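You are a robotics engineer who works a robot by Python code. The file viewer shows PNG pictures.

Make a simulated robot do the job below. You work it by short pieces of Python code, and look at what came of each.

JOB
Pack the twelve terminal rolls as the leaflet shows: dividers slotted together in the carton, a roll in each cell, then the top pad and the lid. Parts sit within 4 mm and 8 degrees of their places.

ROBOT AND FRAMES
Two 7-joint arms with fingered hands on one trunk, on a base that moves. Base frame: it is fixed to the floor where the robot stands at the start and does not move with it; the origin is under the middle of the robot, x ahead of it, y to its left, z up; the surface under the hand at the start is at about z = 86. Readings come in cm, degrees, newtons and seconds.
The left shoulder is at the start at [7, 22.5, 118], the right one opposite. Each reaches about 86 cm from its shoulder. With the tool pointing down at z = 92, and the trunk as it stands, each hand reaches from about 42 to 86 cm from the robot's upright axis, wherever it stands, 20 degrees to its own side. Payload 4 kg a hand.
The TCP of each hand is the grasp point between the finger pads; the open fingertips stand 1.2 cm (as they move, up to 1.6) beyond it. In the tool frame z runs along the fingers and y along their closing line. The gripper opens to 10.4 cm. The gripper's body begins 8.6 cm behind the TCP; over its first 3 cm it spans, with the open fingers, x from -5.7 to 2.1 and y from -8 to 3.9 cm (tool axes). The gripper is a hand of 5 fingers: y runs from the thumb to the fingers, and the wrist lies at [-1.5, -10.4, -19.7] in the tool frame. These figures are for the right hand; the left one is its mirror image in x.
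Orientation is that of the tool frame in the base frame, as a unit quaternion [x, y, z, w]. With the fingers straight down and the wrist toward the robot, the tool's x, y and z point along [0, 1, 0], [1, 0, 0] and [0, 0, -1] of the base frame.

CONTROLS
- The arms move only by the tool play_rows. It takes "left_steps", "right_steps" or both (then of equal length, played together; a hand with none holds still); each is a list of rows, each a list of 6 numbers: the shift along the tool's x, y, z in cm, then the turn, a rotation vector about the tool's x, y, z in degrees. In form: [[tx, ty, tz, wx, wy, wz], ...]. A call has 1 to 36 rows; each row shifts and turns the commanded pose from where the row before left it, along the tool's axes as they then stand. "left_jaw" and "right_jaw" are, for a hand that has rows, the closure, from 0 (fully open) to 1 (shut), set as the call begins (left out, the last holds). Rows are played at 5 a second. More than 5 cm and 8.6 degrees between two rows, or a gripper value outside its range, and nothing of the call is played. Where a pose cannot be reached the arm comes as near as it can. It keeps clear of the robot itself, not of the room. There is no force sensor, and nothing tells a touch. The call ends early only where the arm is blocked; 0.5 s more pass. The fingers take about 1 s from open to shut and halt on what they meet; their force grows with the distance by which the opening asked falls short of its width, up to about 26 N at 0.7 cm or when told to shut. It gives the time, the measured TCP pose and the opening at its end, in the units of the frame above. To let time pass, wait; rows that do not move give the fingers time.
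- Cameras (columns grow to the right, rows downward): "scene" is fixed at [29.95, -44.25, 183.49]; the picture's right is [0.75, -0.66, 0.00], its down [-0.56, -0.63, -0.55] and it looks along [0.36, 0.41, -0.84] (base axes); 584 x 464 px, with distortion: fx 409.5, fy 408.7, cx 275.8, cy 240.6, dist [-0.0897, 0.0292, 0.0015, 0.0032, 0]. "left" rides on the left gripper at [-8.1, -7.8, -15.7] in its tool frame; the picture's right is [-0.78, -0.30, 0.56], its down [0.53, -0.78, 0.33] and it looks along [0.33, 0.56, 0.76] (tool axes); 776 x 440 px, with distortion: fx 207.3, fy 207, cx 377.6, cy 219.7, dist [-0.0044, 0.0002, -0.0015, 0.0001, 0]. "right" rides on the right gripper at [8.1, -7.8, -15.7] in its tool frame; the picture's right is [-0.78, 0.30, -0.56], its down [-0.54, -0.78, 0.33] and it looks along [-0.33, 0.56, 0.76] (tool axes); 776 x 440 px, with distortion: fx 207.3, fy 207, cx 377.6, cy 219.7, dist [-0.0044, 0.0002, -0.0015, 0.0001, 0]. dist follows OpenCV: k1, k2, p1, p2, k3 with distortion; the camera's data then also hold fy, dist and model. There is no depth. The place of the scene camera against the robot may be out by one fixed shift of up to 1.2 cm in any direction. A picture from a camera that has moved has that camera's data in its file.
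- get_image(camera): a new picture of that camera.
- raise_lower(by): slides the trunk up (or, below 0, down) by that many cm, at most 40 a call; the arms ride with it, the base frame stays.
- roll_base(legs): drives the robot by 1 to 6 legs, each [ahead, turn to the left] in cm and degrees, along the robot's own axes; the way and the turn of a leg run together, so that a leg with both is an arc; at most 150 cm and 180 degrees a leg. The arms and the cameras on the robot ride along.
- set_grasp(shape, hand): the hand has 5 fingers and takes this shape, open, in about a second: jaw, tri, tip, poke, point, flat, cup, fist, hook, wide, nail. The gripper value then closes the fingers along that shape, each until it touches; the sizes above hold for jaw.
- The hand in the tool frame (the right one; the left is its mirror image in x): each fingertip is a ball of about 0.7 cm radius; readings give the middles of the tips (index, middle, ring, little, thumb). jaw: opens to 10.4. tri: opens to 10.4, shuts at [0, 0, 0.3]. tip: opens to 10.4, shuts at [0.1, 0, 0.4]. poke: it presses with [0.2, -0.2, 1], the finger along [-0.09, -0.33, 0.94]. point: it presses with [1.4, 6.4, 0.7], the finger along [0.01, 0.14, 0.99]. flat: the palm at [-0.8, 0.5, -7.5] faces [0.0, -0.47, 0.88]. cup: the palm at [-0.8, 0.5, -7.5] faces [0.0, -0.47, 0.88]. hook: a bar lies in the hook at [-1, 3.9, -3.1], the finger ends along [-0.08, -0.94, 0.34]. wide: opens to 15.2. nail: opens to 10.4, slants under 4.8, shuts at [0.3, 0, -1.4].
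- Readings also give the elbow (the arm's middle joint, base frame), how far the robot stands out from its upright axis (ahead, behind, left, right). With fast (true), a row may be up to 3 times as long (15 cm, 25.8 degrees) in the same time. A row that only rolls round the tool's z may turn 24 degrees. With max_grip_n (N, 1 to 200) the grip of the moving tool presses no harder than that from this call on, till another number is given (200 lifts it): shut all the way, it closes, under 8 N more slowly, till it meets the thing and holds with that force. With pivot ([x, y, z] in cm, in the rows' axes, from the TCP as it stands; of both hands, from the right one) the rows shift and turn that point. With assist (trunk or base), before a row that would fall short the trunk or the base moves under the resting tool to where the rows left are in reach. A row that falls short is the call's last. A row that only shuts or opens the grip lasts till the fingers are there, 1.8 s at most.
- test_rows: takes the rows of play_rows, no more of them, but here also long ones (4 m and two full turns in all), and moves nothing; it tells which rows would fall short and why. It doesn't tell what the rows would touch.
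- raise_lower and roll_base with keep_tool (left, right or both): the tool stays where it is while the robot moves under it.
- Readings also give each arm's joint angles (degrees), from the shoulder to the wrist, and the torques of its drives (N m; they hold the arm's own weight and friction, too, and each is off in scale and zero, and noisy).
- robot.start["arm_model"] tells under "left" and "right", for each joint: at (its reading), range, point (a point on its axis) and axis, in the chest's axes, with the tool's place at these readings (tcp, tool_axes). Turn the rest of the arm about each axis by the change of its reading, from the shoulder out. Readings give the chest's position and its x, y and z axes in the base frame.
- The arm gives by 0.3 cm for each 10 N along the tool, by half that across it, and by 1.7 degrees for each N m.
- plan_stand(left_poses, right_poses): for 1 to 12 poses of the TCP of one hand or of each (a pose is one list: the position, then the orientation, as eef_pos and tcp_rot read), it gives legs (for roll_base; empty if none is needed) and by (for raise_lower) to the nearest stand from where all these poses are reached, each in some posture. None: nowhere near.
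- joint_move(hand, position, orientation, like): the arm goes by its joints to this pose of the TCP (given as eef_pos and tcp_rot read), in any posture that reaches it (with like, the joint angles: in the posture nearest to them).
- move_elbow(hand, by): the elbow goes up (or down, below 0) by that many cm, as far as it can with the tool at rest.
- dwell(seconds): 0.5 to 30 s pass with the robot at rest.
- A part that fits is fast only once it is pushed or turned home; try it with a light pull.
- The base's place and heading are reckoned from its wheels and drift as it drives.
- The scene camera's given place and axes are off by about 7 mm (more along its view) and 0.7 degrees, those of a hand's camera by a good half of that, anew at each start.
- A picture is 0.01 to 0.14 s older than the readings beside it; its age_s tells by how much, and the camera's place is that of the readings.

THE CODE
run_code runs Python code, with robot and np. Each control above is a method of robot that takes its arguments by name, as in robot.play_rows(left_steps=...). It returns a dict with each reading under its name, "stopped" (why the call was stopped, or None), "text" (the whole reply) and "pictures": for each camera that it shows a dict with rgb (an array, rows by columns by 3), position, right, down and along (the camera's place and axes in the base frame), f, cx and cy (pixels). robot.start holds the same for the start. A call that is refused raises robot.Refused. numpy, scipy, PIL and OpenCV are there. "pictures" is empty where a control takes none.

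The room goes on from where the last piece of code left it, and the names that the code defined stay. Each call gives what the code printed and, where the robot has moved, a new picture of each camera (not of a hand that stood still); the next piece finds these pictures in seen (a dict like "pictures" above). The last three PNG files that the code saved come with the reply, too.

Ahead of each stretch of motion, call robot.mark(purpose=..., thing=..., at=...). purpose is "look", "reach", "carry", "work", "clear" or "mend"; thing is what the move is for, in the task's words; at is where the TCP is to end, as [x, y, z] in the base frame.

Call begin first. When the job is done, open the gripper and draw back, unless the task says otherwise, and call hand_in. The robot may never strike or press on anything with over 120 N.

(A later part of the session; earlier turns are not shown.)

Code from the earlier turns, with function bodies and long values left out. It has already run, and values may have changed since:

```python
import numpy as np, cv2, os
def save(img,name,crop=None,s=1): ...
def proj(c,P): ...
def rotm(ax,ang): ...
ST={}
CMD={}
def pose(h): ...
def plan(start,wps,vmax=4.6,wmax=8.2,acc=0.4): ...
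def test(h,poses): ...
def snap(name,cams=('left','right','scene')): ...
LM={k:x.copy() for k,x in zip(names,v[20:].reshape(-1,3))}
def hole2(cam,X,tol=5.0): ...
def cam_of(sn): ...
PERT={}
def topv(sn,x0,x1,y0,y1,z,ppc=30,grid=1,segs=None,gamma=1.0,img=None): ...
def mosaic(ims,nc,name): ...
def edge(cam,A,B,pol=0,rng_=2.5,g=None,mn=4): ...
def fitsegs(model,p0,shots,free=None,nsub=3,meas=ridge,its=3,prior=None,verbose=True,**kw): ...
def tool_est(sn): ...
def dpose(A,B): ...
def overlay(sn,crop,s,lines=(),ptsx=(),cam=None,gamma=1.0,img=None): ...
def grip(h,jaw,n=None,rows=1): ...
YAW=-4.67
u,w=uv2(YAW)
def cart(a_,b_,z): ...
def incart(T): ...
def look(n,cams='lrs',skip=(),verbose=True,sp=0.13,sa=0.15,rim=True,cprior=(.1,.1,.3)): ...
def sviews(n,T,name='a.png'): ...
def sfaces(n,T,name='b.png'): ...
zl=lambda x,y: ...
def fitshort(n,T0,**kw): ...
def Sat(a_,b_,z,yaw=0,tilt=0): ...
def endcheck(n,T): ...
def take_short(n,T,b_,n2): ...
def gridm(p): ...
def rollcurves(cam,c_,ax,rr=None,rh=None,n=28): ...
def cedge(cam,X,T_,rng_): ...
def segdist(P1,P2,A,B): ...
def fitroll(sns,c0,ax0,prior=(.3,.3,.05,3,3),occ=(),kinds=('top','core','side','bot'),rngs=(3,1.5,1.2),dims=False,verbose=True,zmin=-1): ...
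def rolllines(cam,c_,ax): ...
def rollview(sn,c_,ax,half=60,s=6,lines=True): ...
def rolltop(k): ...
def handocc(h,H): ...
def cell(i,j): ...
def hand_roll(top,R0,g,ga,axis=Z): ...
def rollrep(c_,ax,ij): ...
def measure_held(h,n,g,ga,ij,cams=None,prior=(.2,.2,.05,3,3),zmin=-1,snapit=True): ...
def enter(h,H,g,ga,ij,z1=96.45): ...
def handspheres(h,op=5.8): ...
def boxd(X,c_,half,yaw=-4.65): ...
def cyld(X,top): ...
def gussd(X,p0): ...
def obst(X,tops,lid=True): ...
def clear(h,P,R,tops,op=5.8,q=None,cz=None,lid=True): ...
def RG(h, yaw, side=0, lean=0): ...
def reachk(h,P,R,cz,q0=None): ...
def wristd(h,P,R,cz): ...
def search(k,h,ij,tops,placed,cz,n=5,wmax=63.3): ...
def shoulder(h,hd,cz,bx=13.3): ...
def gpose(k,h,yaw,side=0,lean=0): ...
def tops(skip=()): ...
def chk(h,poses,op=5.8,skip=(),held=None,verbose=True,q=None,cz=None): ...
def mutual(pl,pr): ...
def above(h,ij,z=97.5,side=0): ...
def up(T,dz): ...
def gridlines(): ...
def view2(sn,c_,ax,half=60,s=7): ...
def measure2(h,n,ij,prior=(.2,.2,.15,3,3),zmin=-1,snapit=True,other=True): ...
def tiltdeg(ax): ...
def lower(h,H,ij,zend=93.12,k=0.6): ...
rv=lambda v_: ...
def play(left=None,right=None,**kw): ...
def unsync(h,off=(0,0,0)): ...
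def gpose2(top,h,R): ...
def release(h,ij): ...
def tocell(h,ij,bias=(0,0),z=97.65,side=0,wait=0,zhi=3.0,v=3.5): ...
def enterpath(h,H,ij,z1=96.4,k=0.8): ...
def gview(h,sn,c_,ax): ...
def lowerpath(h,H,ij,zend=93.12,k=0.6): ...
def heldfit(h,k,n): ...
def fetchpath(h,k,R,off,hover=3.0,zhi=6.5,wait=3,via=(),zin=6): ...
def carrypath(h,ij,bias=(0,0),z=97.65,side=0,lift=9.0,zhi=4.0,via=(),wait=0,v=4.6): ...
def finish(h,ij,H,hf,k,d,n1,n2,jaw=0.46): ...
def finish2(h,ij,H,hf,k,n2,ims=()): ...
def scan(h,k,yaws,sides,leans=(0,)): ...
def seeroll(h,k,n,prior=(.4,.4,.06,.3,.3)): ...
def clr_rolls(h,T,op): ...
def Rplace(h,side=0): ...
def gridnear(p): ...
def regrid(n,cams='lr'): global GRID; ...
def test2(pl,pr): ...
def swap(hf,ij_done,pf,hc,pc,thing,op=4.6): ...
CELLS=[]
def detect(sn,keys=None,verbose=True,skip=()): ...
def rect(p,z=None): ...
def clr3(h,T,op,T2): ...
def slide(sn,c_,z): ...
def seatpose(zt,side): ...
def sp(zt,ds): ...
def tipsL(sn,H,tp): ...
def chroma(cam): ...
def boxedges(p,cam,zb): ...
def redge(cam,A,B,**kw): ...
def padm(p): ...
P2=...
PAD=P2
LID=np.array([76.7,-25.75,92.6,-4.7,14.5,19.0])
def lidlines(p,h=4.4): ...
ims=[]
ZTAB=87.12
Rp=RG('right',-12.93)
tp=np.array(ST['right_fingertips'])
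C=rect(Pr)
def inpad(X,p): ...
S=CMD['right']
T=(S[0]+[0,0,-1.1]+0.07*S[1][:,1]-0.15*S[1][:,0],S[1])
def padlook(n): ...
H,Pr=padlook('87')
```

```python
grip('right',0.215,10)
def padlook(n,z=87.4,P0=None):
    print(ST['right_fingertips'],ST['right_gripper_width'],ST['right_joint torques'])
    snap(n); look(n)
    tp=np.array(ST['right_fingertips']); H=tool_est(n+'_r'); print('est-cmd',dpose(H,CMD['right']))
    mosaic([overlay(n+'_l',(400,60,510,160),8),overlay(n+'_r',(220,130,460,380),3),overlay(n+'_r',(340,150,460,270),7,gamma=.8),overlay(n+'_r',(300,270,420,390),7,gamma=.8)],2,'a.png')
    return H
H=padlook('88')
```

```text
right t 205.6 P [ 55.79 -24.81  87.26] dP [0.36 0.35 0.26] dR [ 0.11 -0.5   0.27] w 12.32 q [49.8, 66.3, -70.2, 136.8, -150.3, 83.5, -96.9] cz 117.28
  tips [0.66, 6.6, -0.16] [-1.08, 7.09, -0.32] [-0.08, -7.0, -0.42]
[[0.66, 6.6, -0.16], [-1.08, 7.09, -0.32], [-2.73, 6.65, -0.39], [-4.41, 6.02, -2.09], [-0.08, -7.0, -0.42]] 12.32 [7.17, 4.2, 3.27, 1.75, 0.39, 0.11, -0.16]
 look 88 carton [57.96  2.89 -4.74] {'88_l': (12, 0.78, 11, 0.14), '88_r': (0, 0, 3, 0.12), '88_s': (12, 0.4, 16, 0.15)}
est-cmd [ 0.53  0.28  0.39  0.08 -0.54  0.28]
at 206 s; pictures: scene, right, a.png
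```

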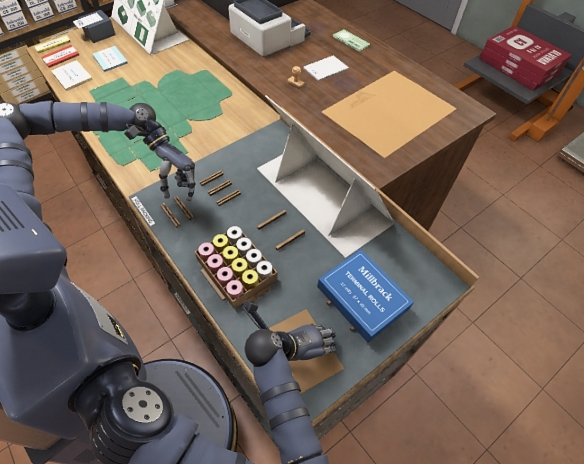

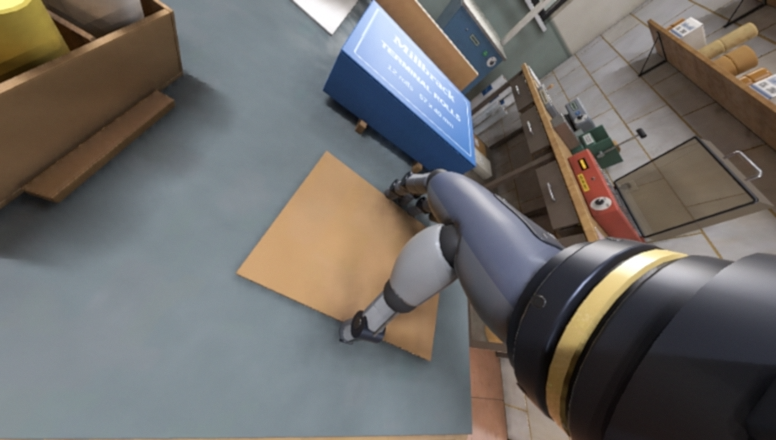

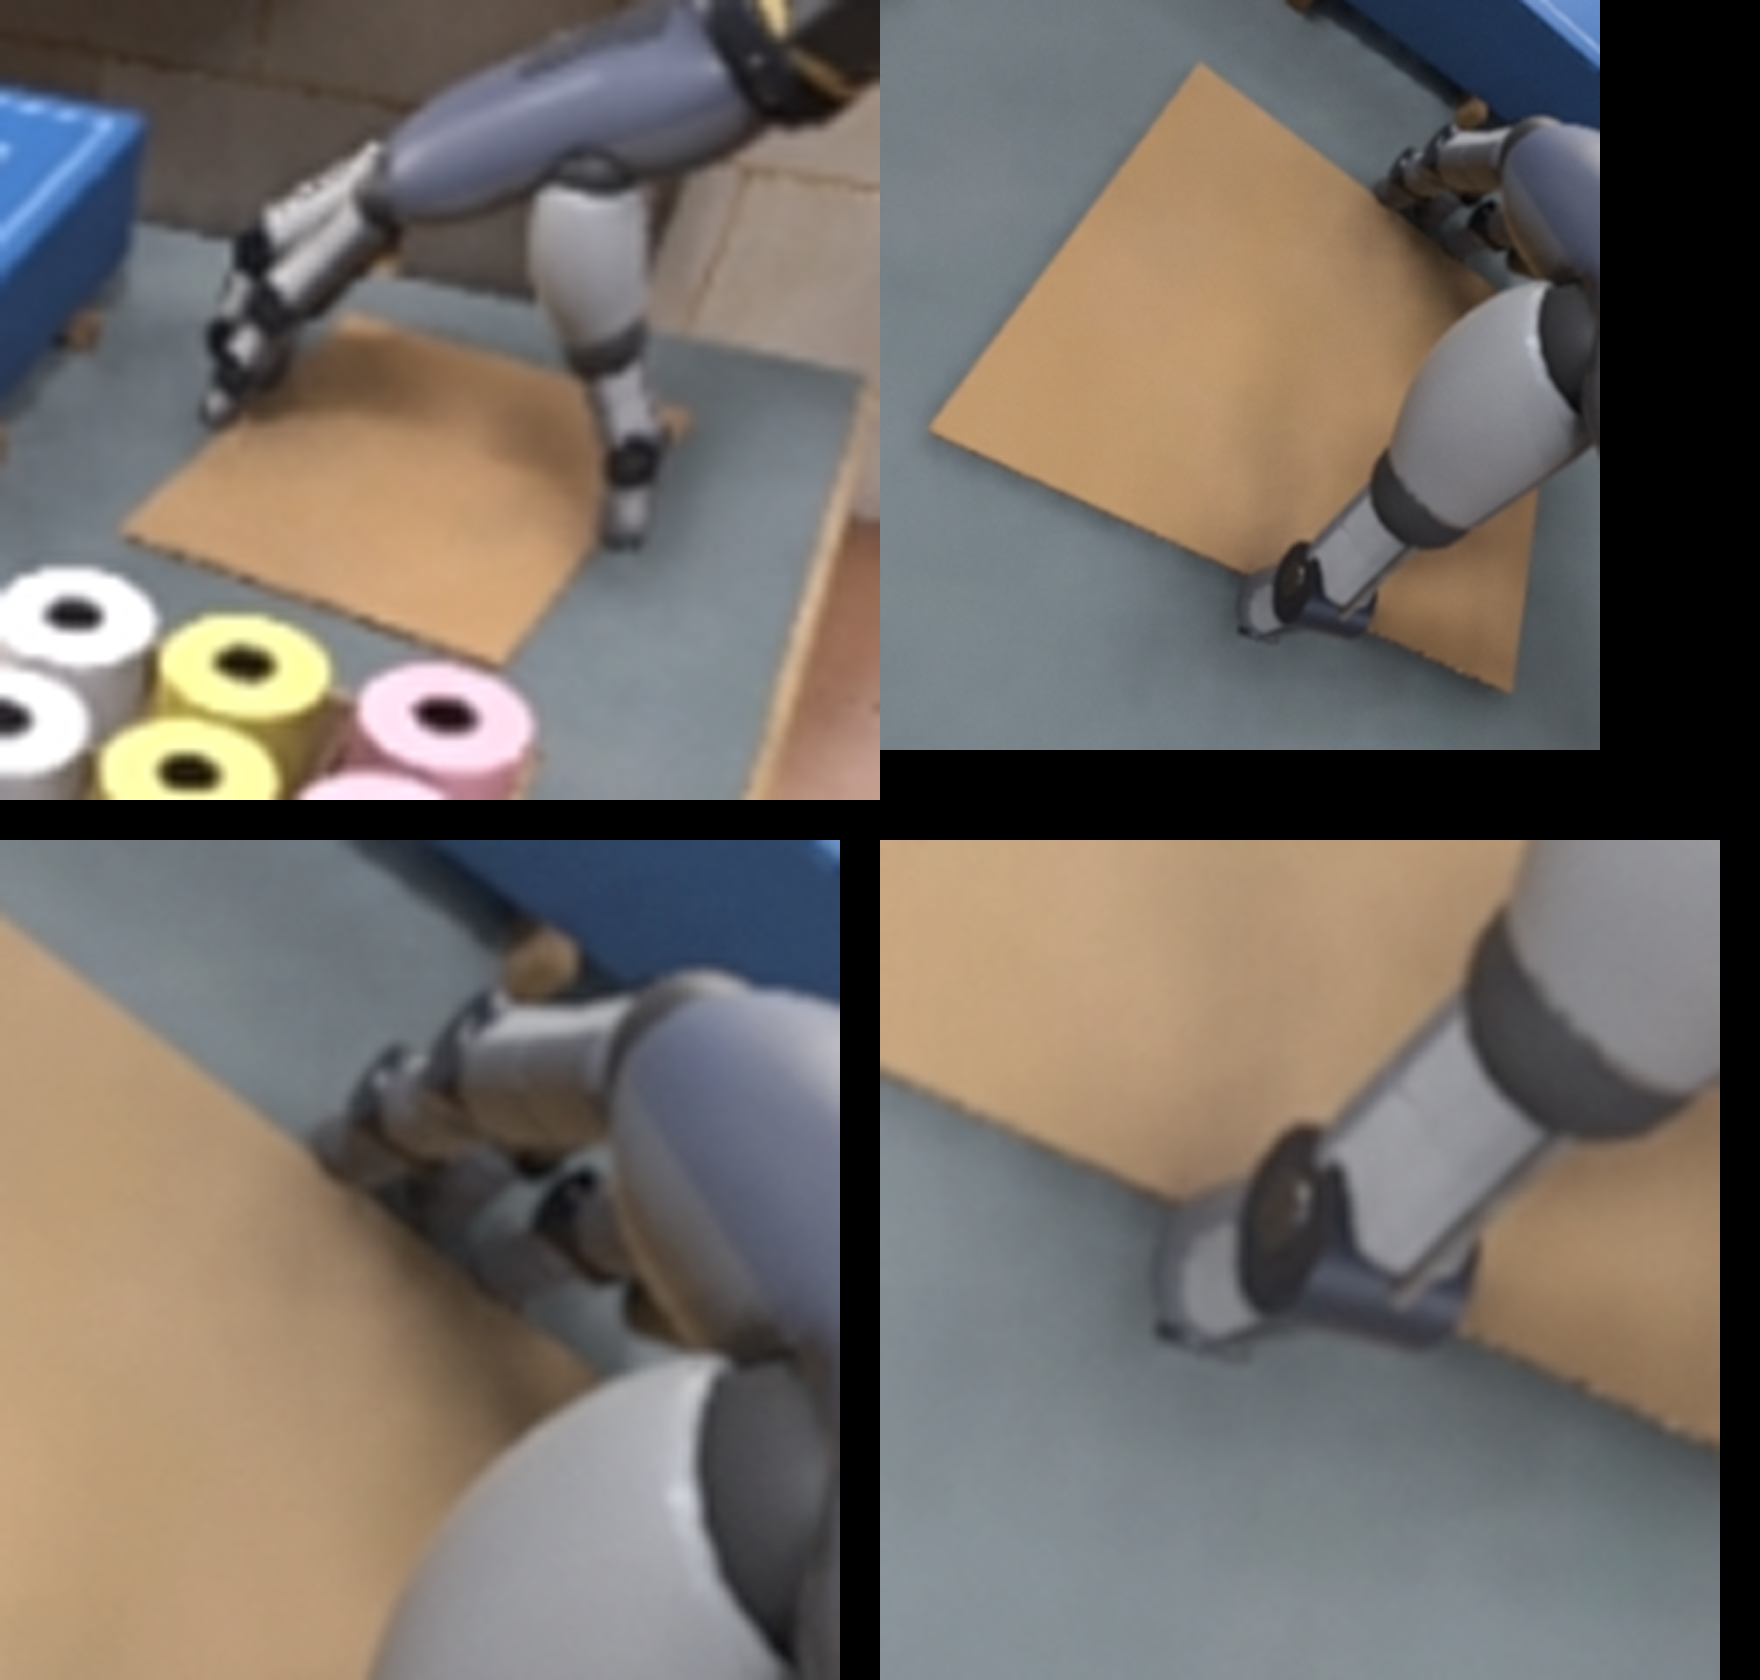

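```python
robot.mark(purpose='carry',thing='top pad',at=cart(0,0,93.3).round(1).tolist())
S=CMD['right']; play(right=plan(S,[(*up(S,1.3),0,0.3)]))
H=padlook('89')
```

```text
right t 207.1 P [ 55.63 -24.94  88.27] dP [ 0.2   0.22 -0.03] dR [0.27 0.21 0.18] w 12.02 q [51.1, 66.7, -69.1, 137.6, -147.5, 84.7, -97.6] cz 117.28
[[0.63, 6.63, -0.19], [-1.1, 6.65, -0.1], [-2.7, 6.69, -0.41], [-4.28, 6.41, -2.47], [-0.03, -6.68, -0.34]] 12.02 [10.25, 3.64, 5.27, 1.94, -0.77, -0.1, -0.11]
 look 89 carton [57.96  2.88 -4.74] {'89_l': (12, 0.74, 11, 0.12), '89_r': (0, 0, 3, 0.13), '89_s': (12, 0.4, 16, 0.2)}
est-cmd [ 0.19  0.36 -0.    0.33  0.15  0.15]
at 207 s; pictures: scene, right, a.png
```

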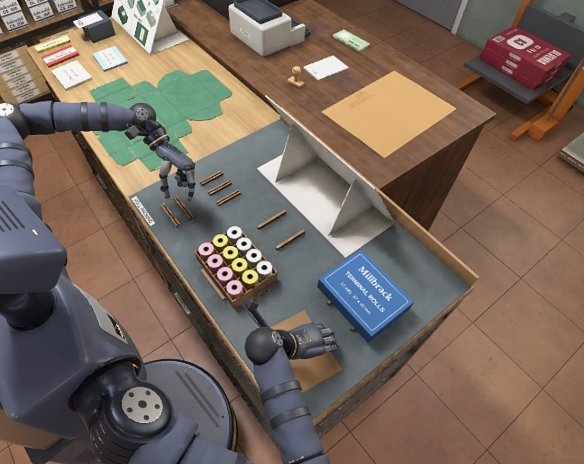

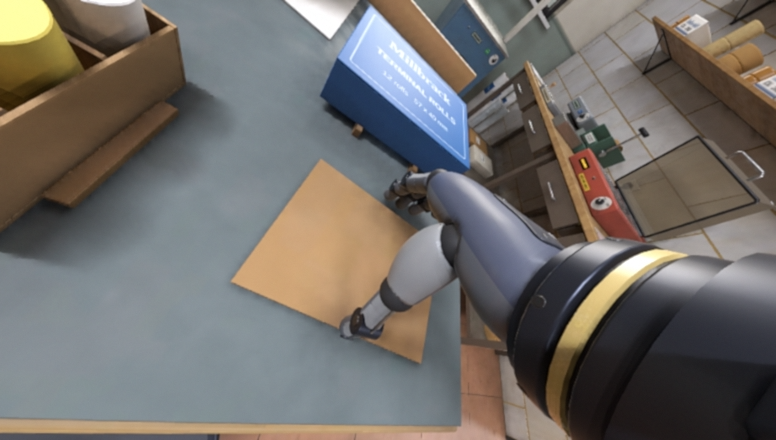

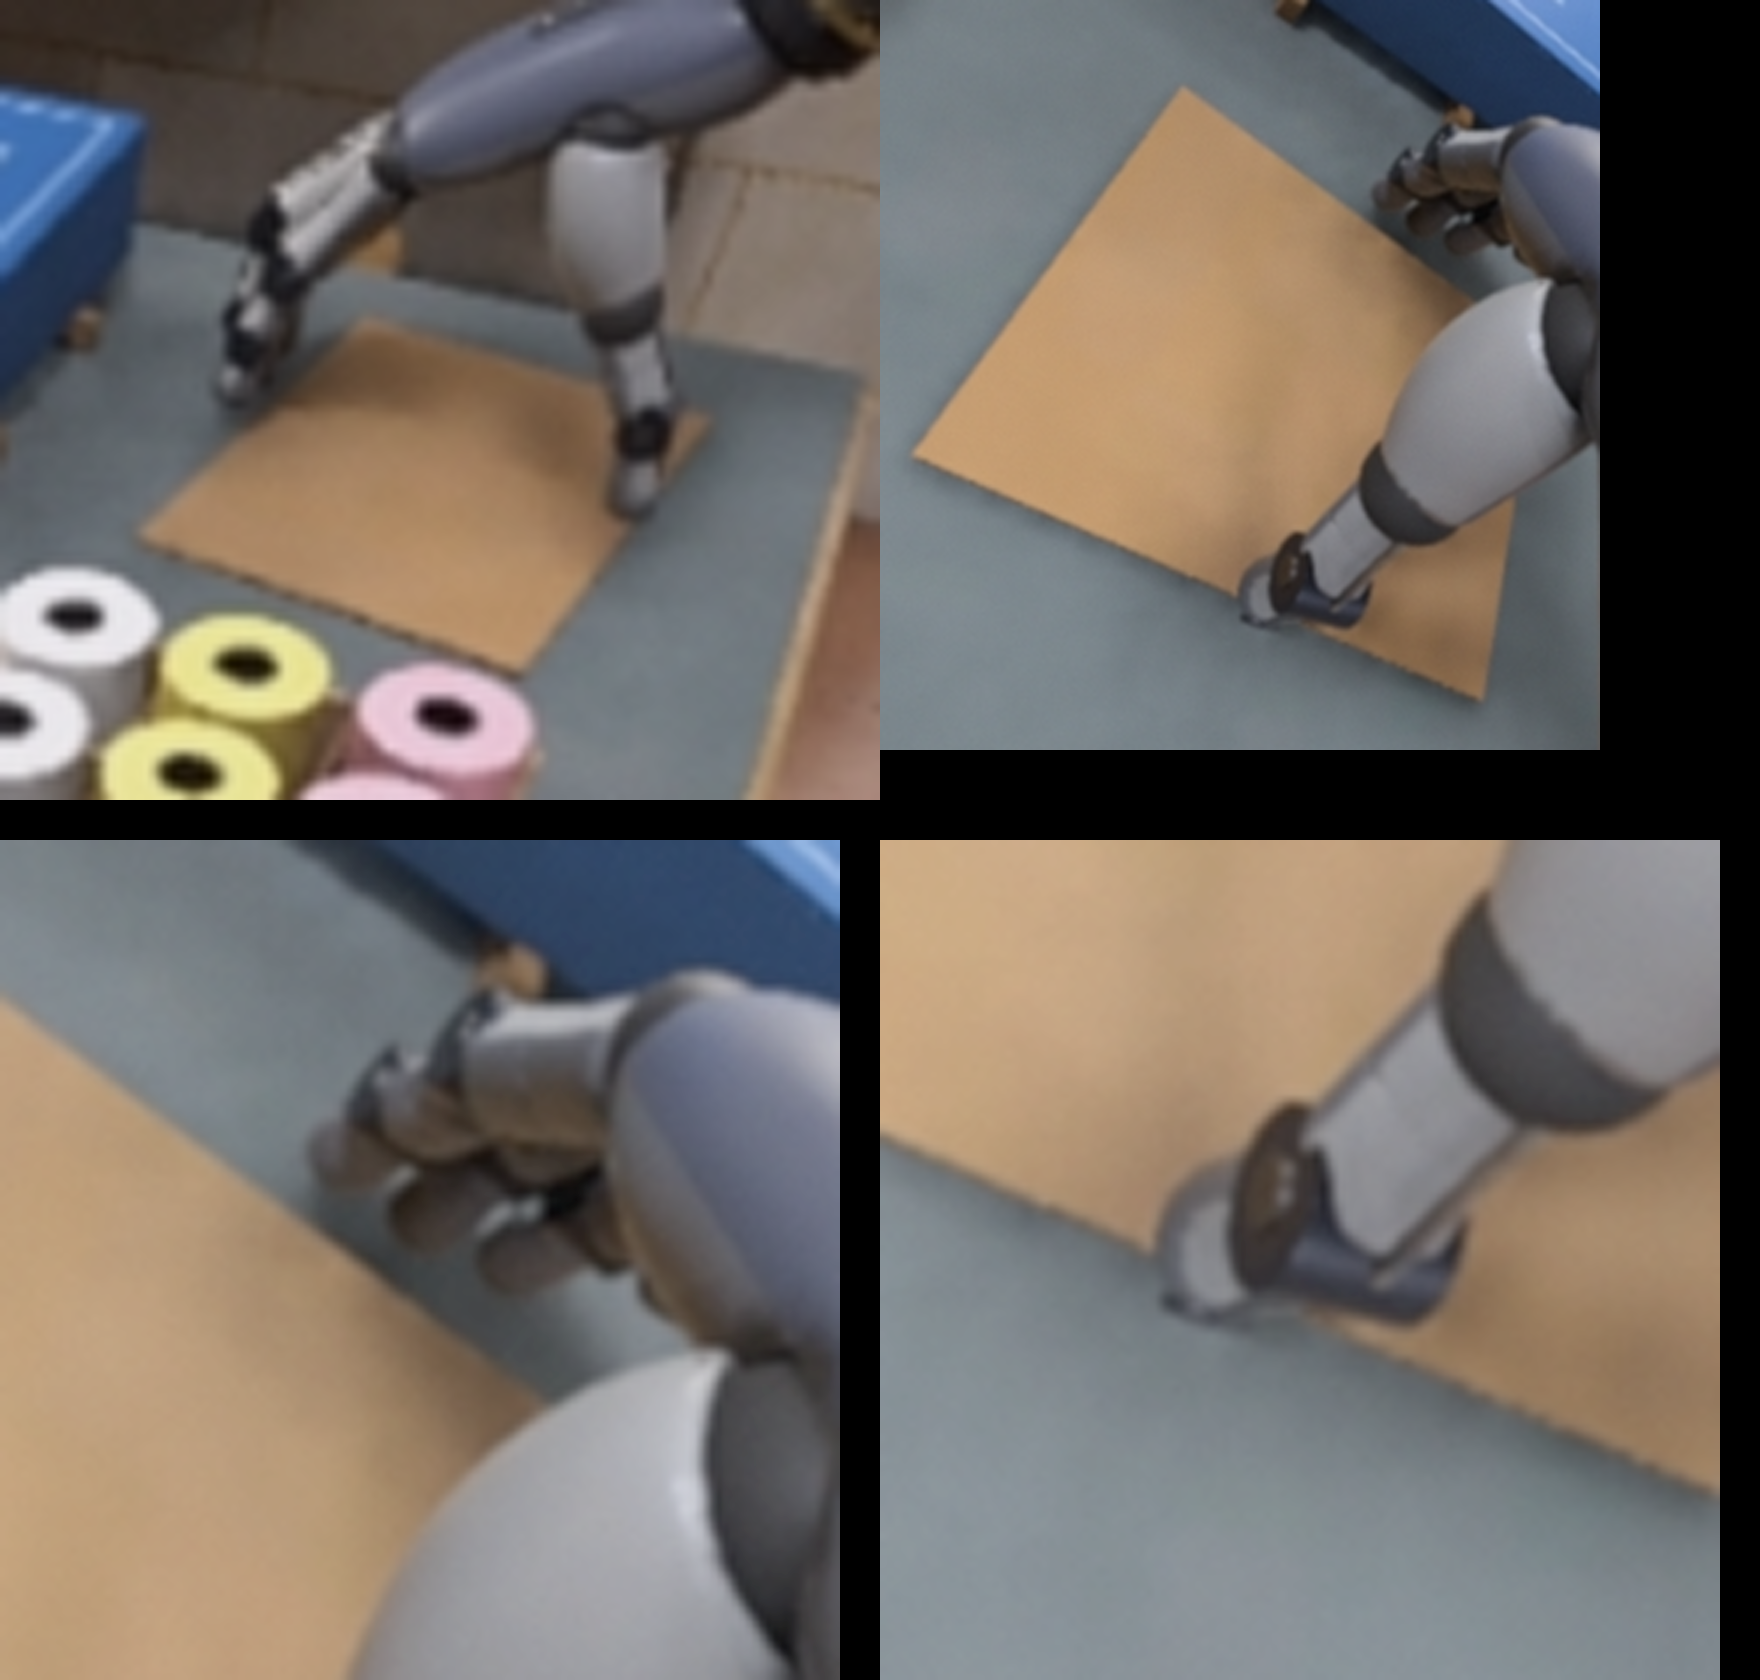

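```python
P0=PAD.copy(); P0[0]-=.7; P0[1]+=.1
PAD=fitsegs(padm,P0,['89_l','89_s'],free=[0,1,3],nsub=5,meas=redge,rng_=2.0)
Pr=fitsegs(padm,PAD,['89_r'],free=[0,1,3],nsub=5,meas=redge,rng_=4)
ims=[topv(s,38,72,-46,-26,ZTAB,ppc=25) for s in ('89_s','79_s','86_r','89_l')]
mosaic(ims,4,'a.png')
mosaic([overlay('89_s',(270,330,370,440),7),overlay('86_r',(400,300,510,440),6),overlay('52_r',(360,180,460,320),6)],3,'b.png')
```

```text
p [ 55.26 -24.98  87.4  -12.95  12.92  17.5 ] sd [0.03 0.02 0.22] n 25 med|r| 0.13
p [ 55.35 -25.01  87.4  -12.92  12.92  17.5 ] sd [0.01 0.01 0.06] n 16 med|r| 0.08
at 207 s; pictures: a.png
```

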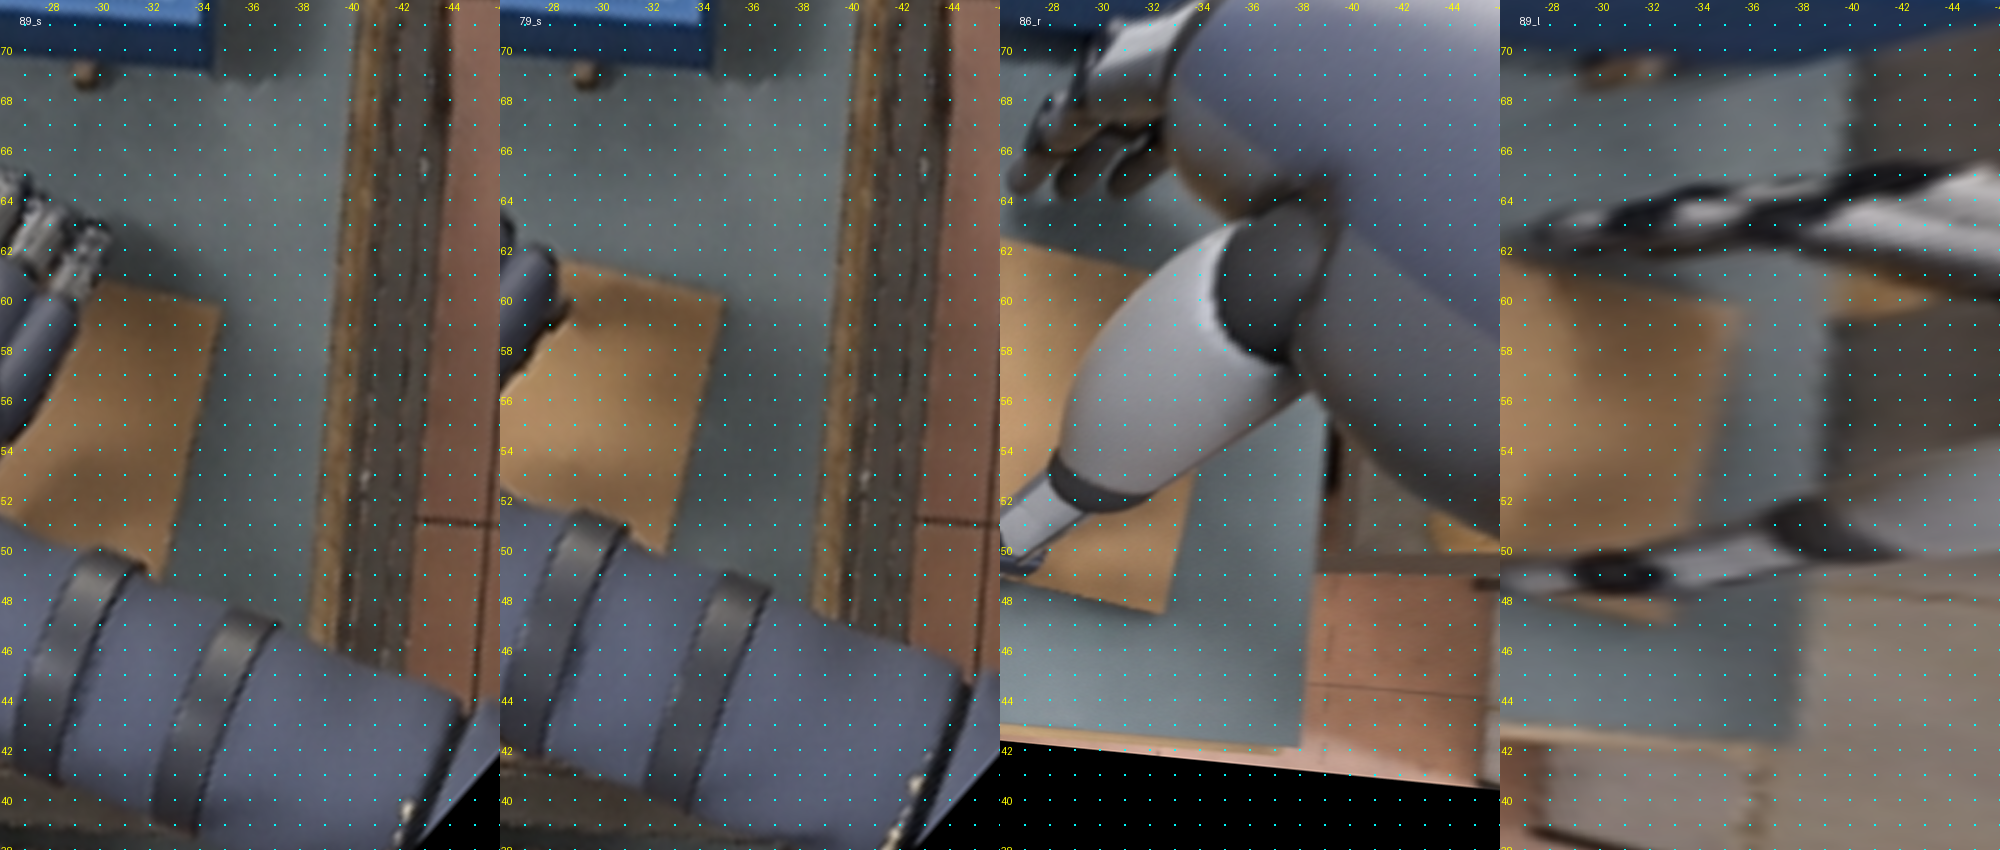

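```python
robot.mark(purpose='work',thing='top pad',at=cart(0.3,-39.2,88).round(1).tolist())
S=CMD['right']; T=(S[0]-0.3*S[1][:,1]+[0,0,-0.3],S[1]); print(S[0],T[0])
play(right=plan(S,[(S[0]-0.3*S[1][:,1]+[0,0,.05],S[1],0,0.3),(*T,0,0.15)]),right_jaw=0.335)
H=padlook('90')
```

```text
[ 55.43 -25.16  88.3 ] [ 55.14 -25.1   88.  ]
right t 208.4 P [ 55.54 -24.81  88.13] dP [0.4  0.29 0.13] dR [0.09 0.07 0.27] w 9.87 q [50.8, 66.9, -69.3, 138.0, -148.2, 84.6, -97.3] cz 117.28
[[0.59, 5.72, 0.33], [-1.06, 5.76, 0.44], [-2.75, 5.69, 0.0], [-4.25, 5.45, -1.78], [-0.05, -5.49, 0.34]] 9.87 [8.75, 3.38, 4.21, 1.36, -0.1, 0.0, -0.13]
 look 90 carton [57.96  2.89 -4.74] {'90_l': (12, 0.74, 9, 0.09), '90_r': (0, 0, 3, 0.13), '90_s': (12, 0.4, 16, 0.15)}
est-cmd [ 0.28  0.18  0.34  0.2  -0.09  0.11]
at 208 s; pictures: scene, right, a.png
```

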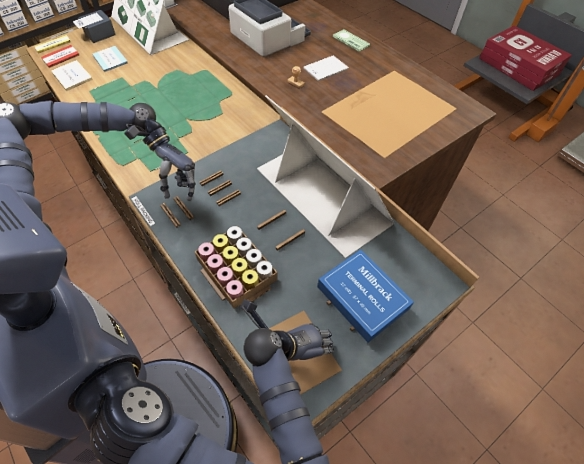

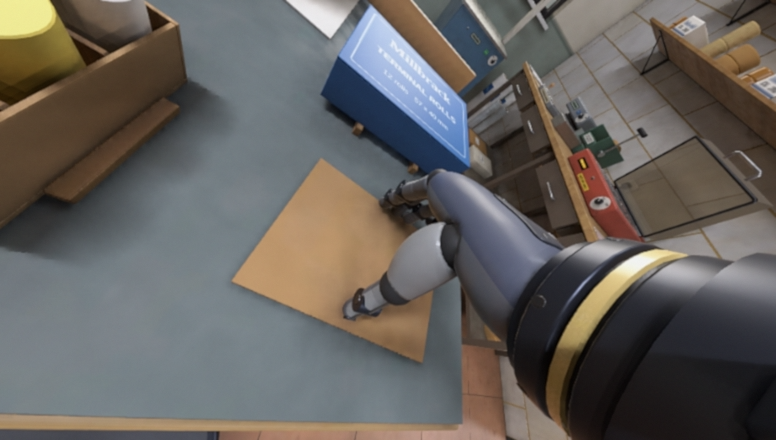

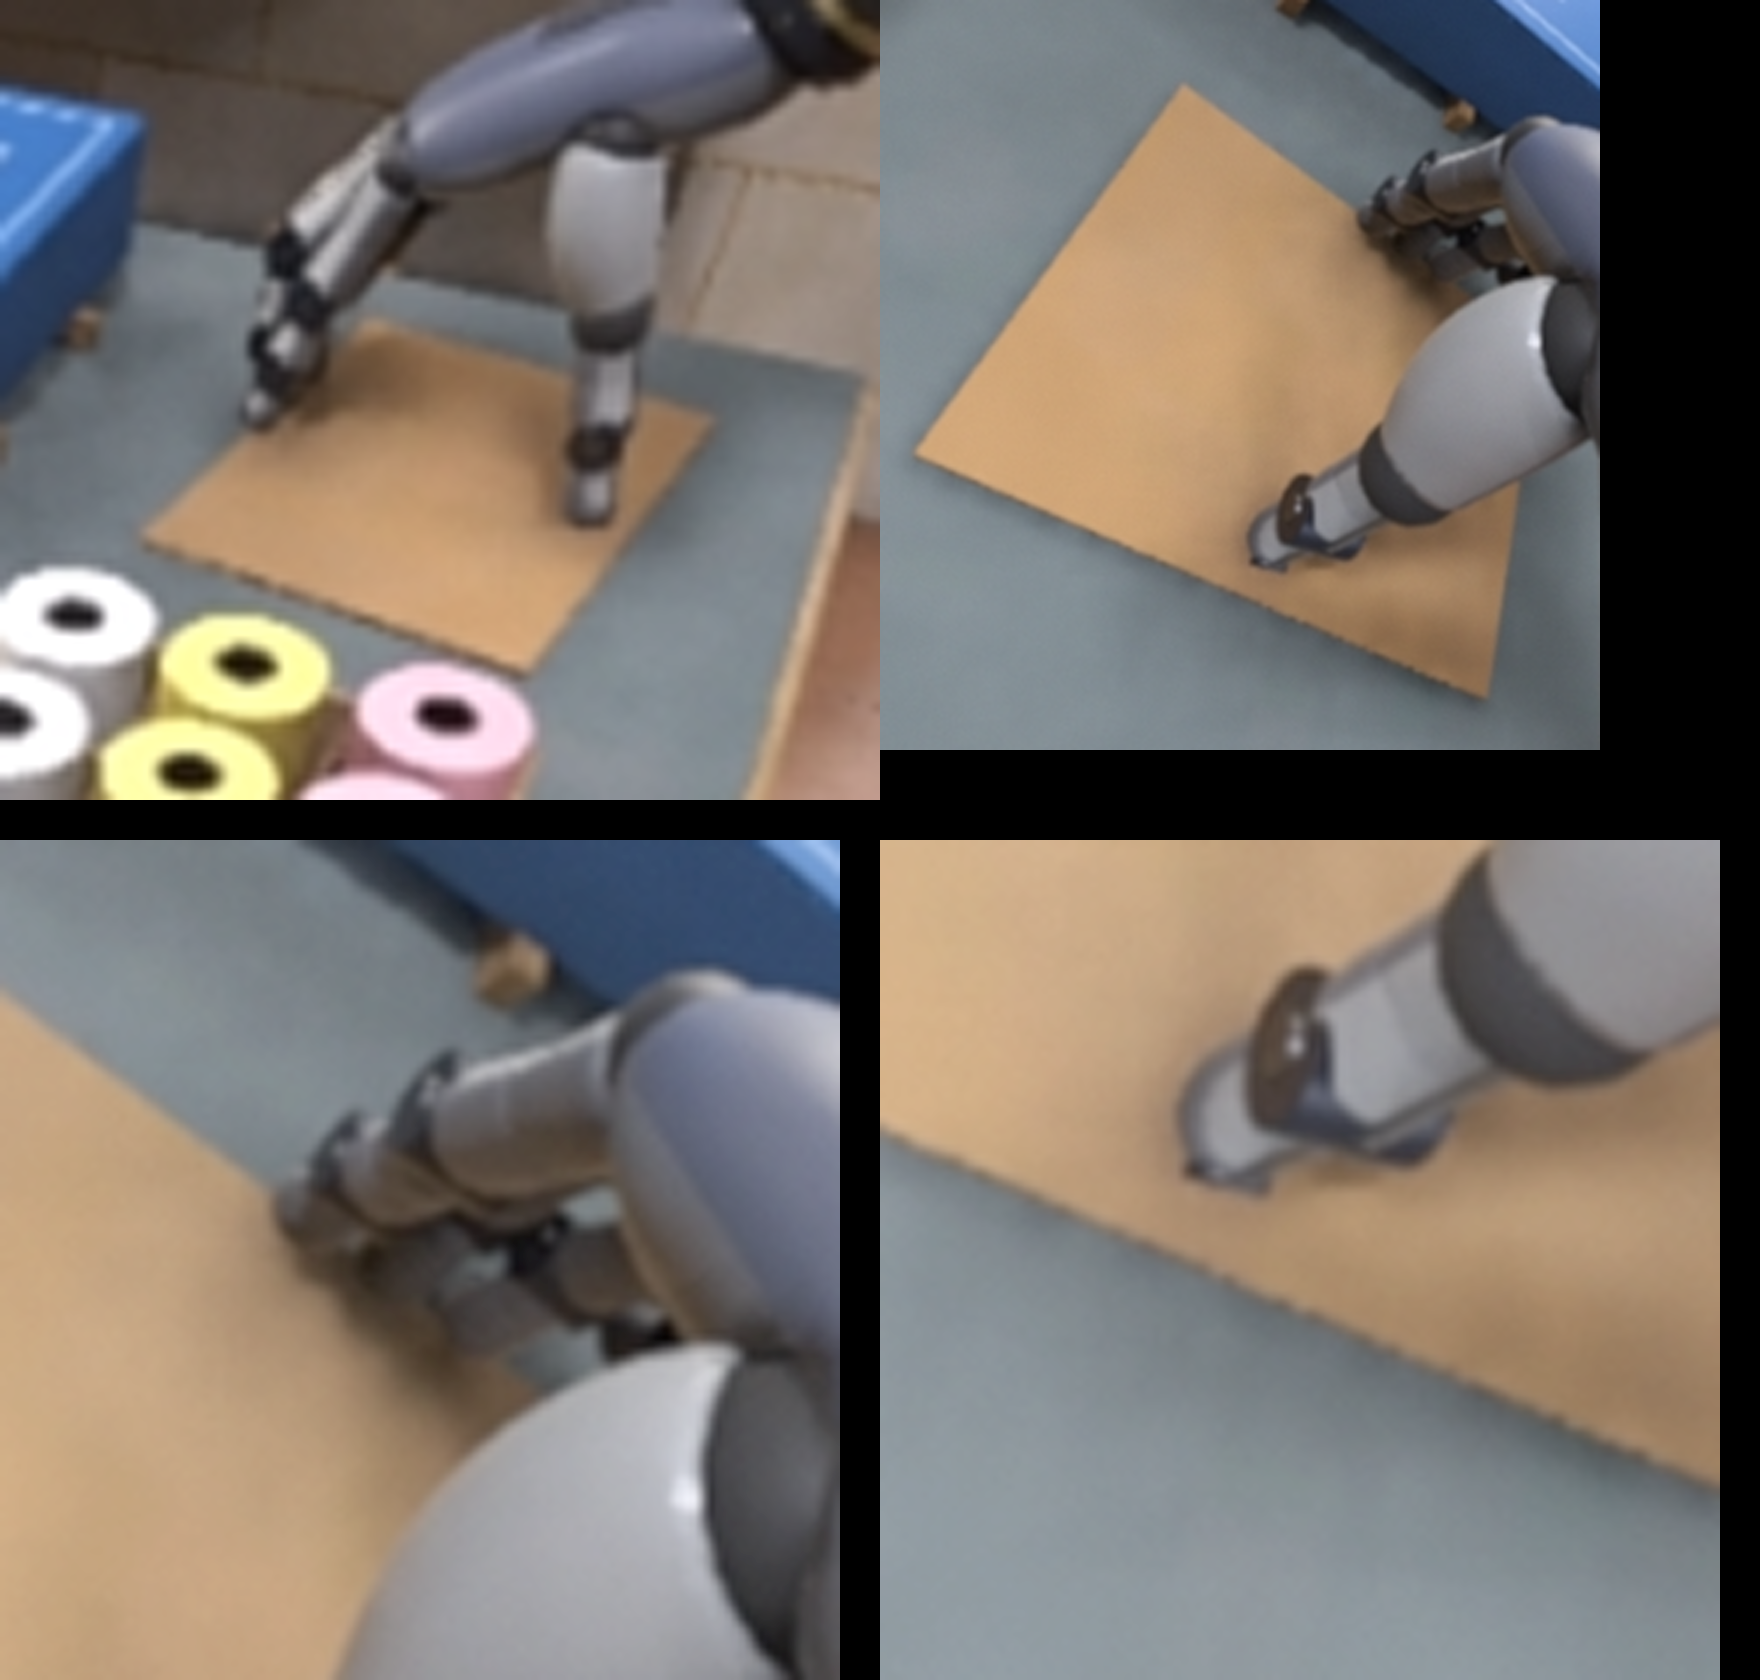

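```python
S=CMD['right']; pc=np.array([55.3,-25.0,0]); tgt=cart(0.3,-39.2,0); Rr=rotm([0,0,1],np.radians(YAW+12.93))
T=(tgt+Rr@(S[0]-pc),Rr@S[1]); print(T[0],tgt)
ps=plan(S,[(*T,0,1.3)],acc=.15)
Gg=(T[0]-w*4.5+[0,0,-1.1],T[1]); Pp=(cart(0,-4.5,93.0),T[1])
later=[up(T,1.3),up(Gg,2.4),Gg,up(Gg,4),up(Gg,9)]+[(Gg[0]+(Pp[0]-Gg[0])*s*[1,1,0]+[0,0,9],T[1]) for s in (.25,.5,.75,1)]+[Pp]
t=test('right',ps+later); print(t[:400])
assert 'every row' in t
play(right=ps)
snap('91'); look('91')
P0=PAD.copy(); P0[:2]=tgt[:2]; P0[3]=YAW; C=rect(P0)
mosaic([overlay('91_s',(280,320,380,420),7,[C+C[:1]]),overlay('91_r',(220,130,480,390),3,[C+C[:1]]),overlay('91_l',(420,60,520,160),7,[C+C[:1]])],2,'a.png')
```

```text
[ 54.87 -36.32  88.  ] [ 55.01 -36.2    0.  ]
every row is in reach
right fingertips at the last pose, as now bent (base frame): [[63.6, -1.3, 92.8], [63.6, -3.0, 92.7], [63.4, -4.5, 93.1], [63.0, -6.1, 94.9], [52.4, -0.9, 92.8]]
right t 210.9 P [ 55.37 -36.01  88.14] dP [0.5  0.31 0.14] dR [-0.02 -0.49  0.12] w 9.54 q [47.1, 90.6, -68.3, 131.5, -138.6, 52.1, -116.3] cz 117.28
 look 91 carton [57.96  2.88 -4.75] {'91_l': (12, 0.76, 11, 0.11), '91_r': (0, 0, 0, 0), '91_s': (12, 0.4, 15, 0.15)}
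at 211 s; pictures: scene, right, a.png
```

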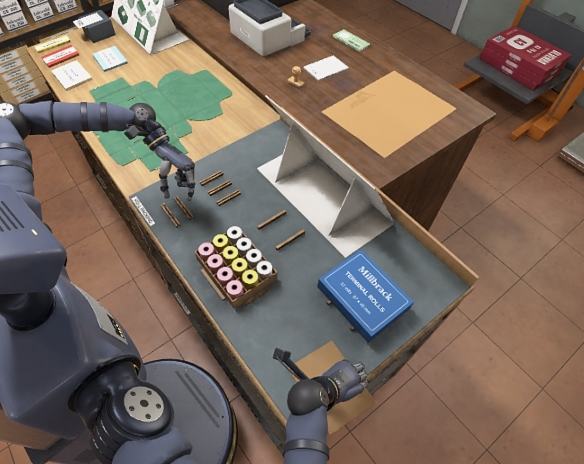

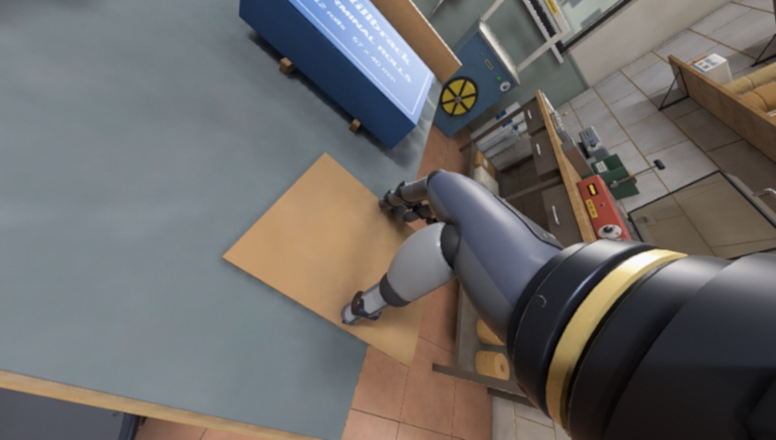

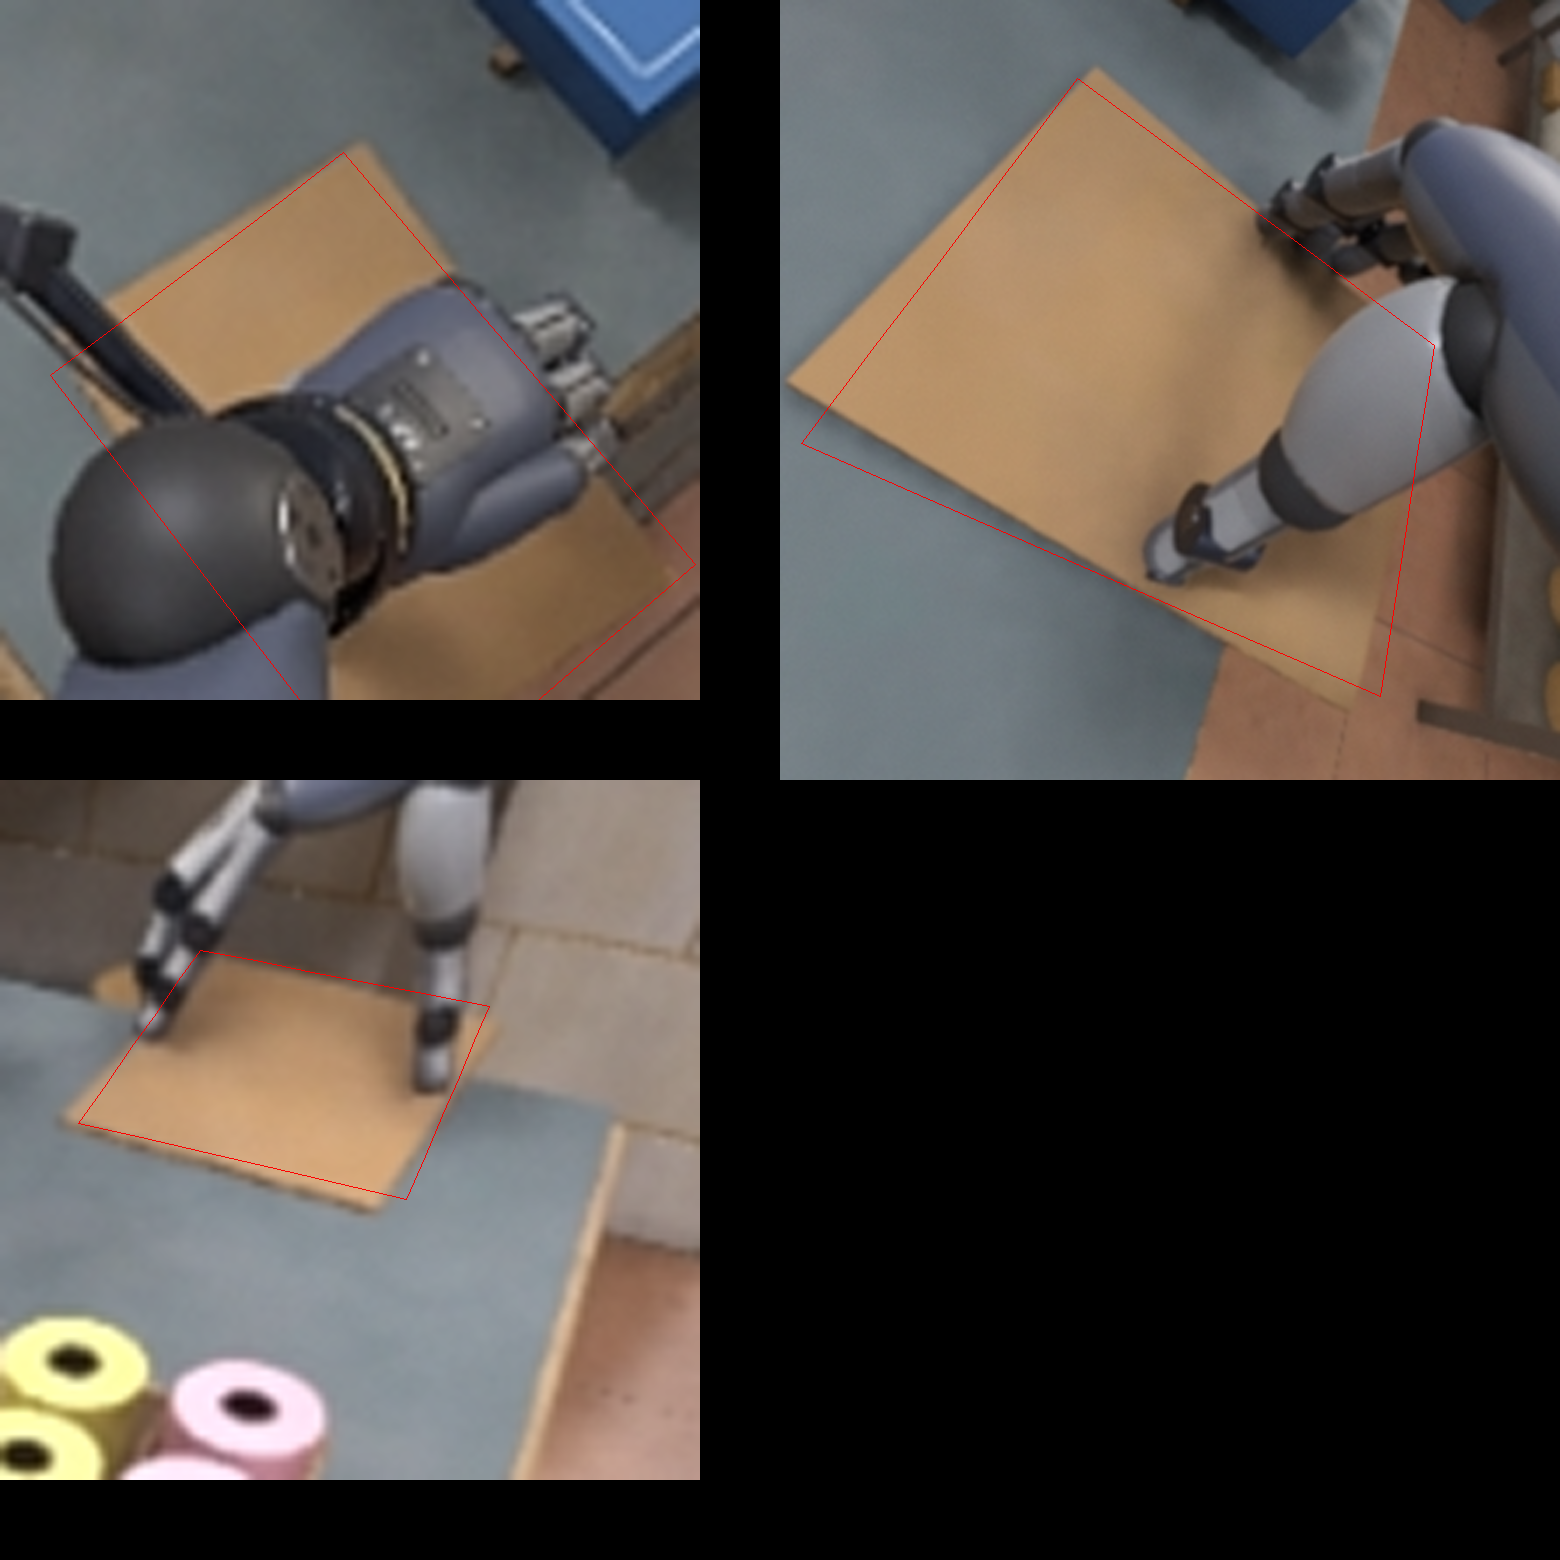

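```python
def cedge2(cam,A,B,**kw):
    a=cam['rgb'].astype(np.float32); return edge(cam,A,B,g=a[...,0],mn=12,**kw)
P0[:2]+=[.05,.5]; P0[3]=-10.2
def padm3(p):
    C=rect(p); m=lambda A,B,s:A+(B-A)*s
    return [(C[3],C[0]),(C[0],m(C[0],C[1],.35)),(C[3],m(C[3],C[2],.35))]
PAD=fitsegs(padm3,P0,['91_l','91_s'],free=[0,1,3],nsub=3,meas=redge,rng_=2.5)
Pr=fitsegs(padm3,PAD,['91_r'],free=[0,1,3],nsub=4,meas=redge,rng_=5)
def tedge(p): return [(cart(-13,p[0],ZTAB),cart(-7.5,p[0],ZTAB)),(cart(9,p[0],ZTAB),cart(13,p[0],ZTAB))]
def bedge(cam,A,B,**kw): a=cam['rgb'].astype(np.float32); return edge(cam,A,B,g=a[...,2]-a[...,0]*.8,mn=5,**kw)
Er=fitsegs(tedge,[-42.],['91_r'],nsub=2,meas=bedge,rng_=4); Es=fitsegs(tedge,[-42.],['79_s','91_s'],nsub=2,meas=bedge,rng_=2)
H=tool_est('91_r'); print('est-cmd',dpose(H,CMD['right']),incart((np.r_[PAD[:2],0],np.eye(3)))[:2],incart((np.r_[Pr[:2],0],np.eye(3)))[:2])
C=rect(Pr); save(overlay('91_r',(220,130,480,390),4,[C+C[:1],[cart(-14,Er[0],ZTAB),cart(14,Er[0],ZTAB)]]),'a.png')
```

```text
p [ 55.11 -35.66  87.4  -10.04  12.92  17.5 ] sd [0.05 0.03 0.38] n 16 med|r| 0.09
p [ 55.16 -35.77  87.4  -10.21  12.92  17.5 ] sd [0.01 0.01 0.11] n 12 med|r| 0.07
p [-42.12] sd [0.02] n 1 med|r| 0.0
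p [-41.92] sd [0.02] n 4 med|r| 0.03
est-cmd [ 0.27  0.13  0.23 -0.08 -0.46  0.17] [  0.35 -38.65] [  0.41 -38.75]
at 211 s; pictures: a.png
```

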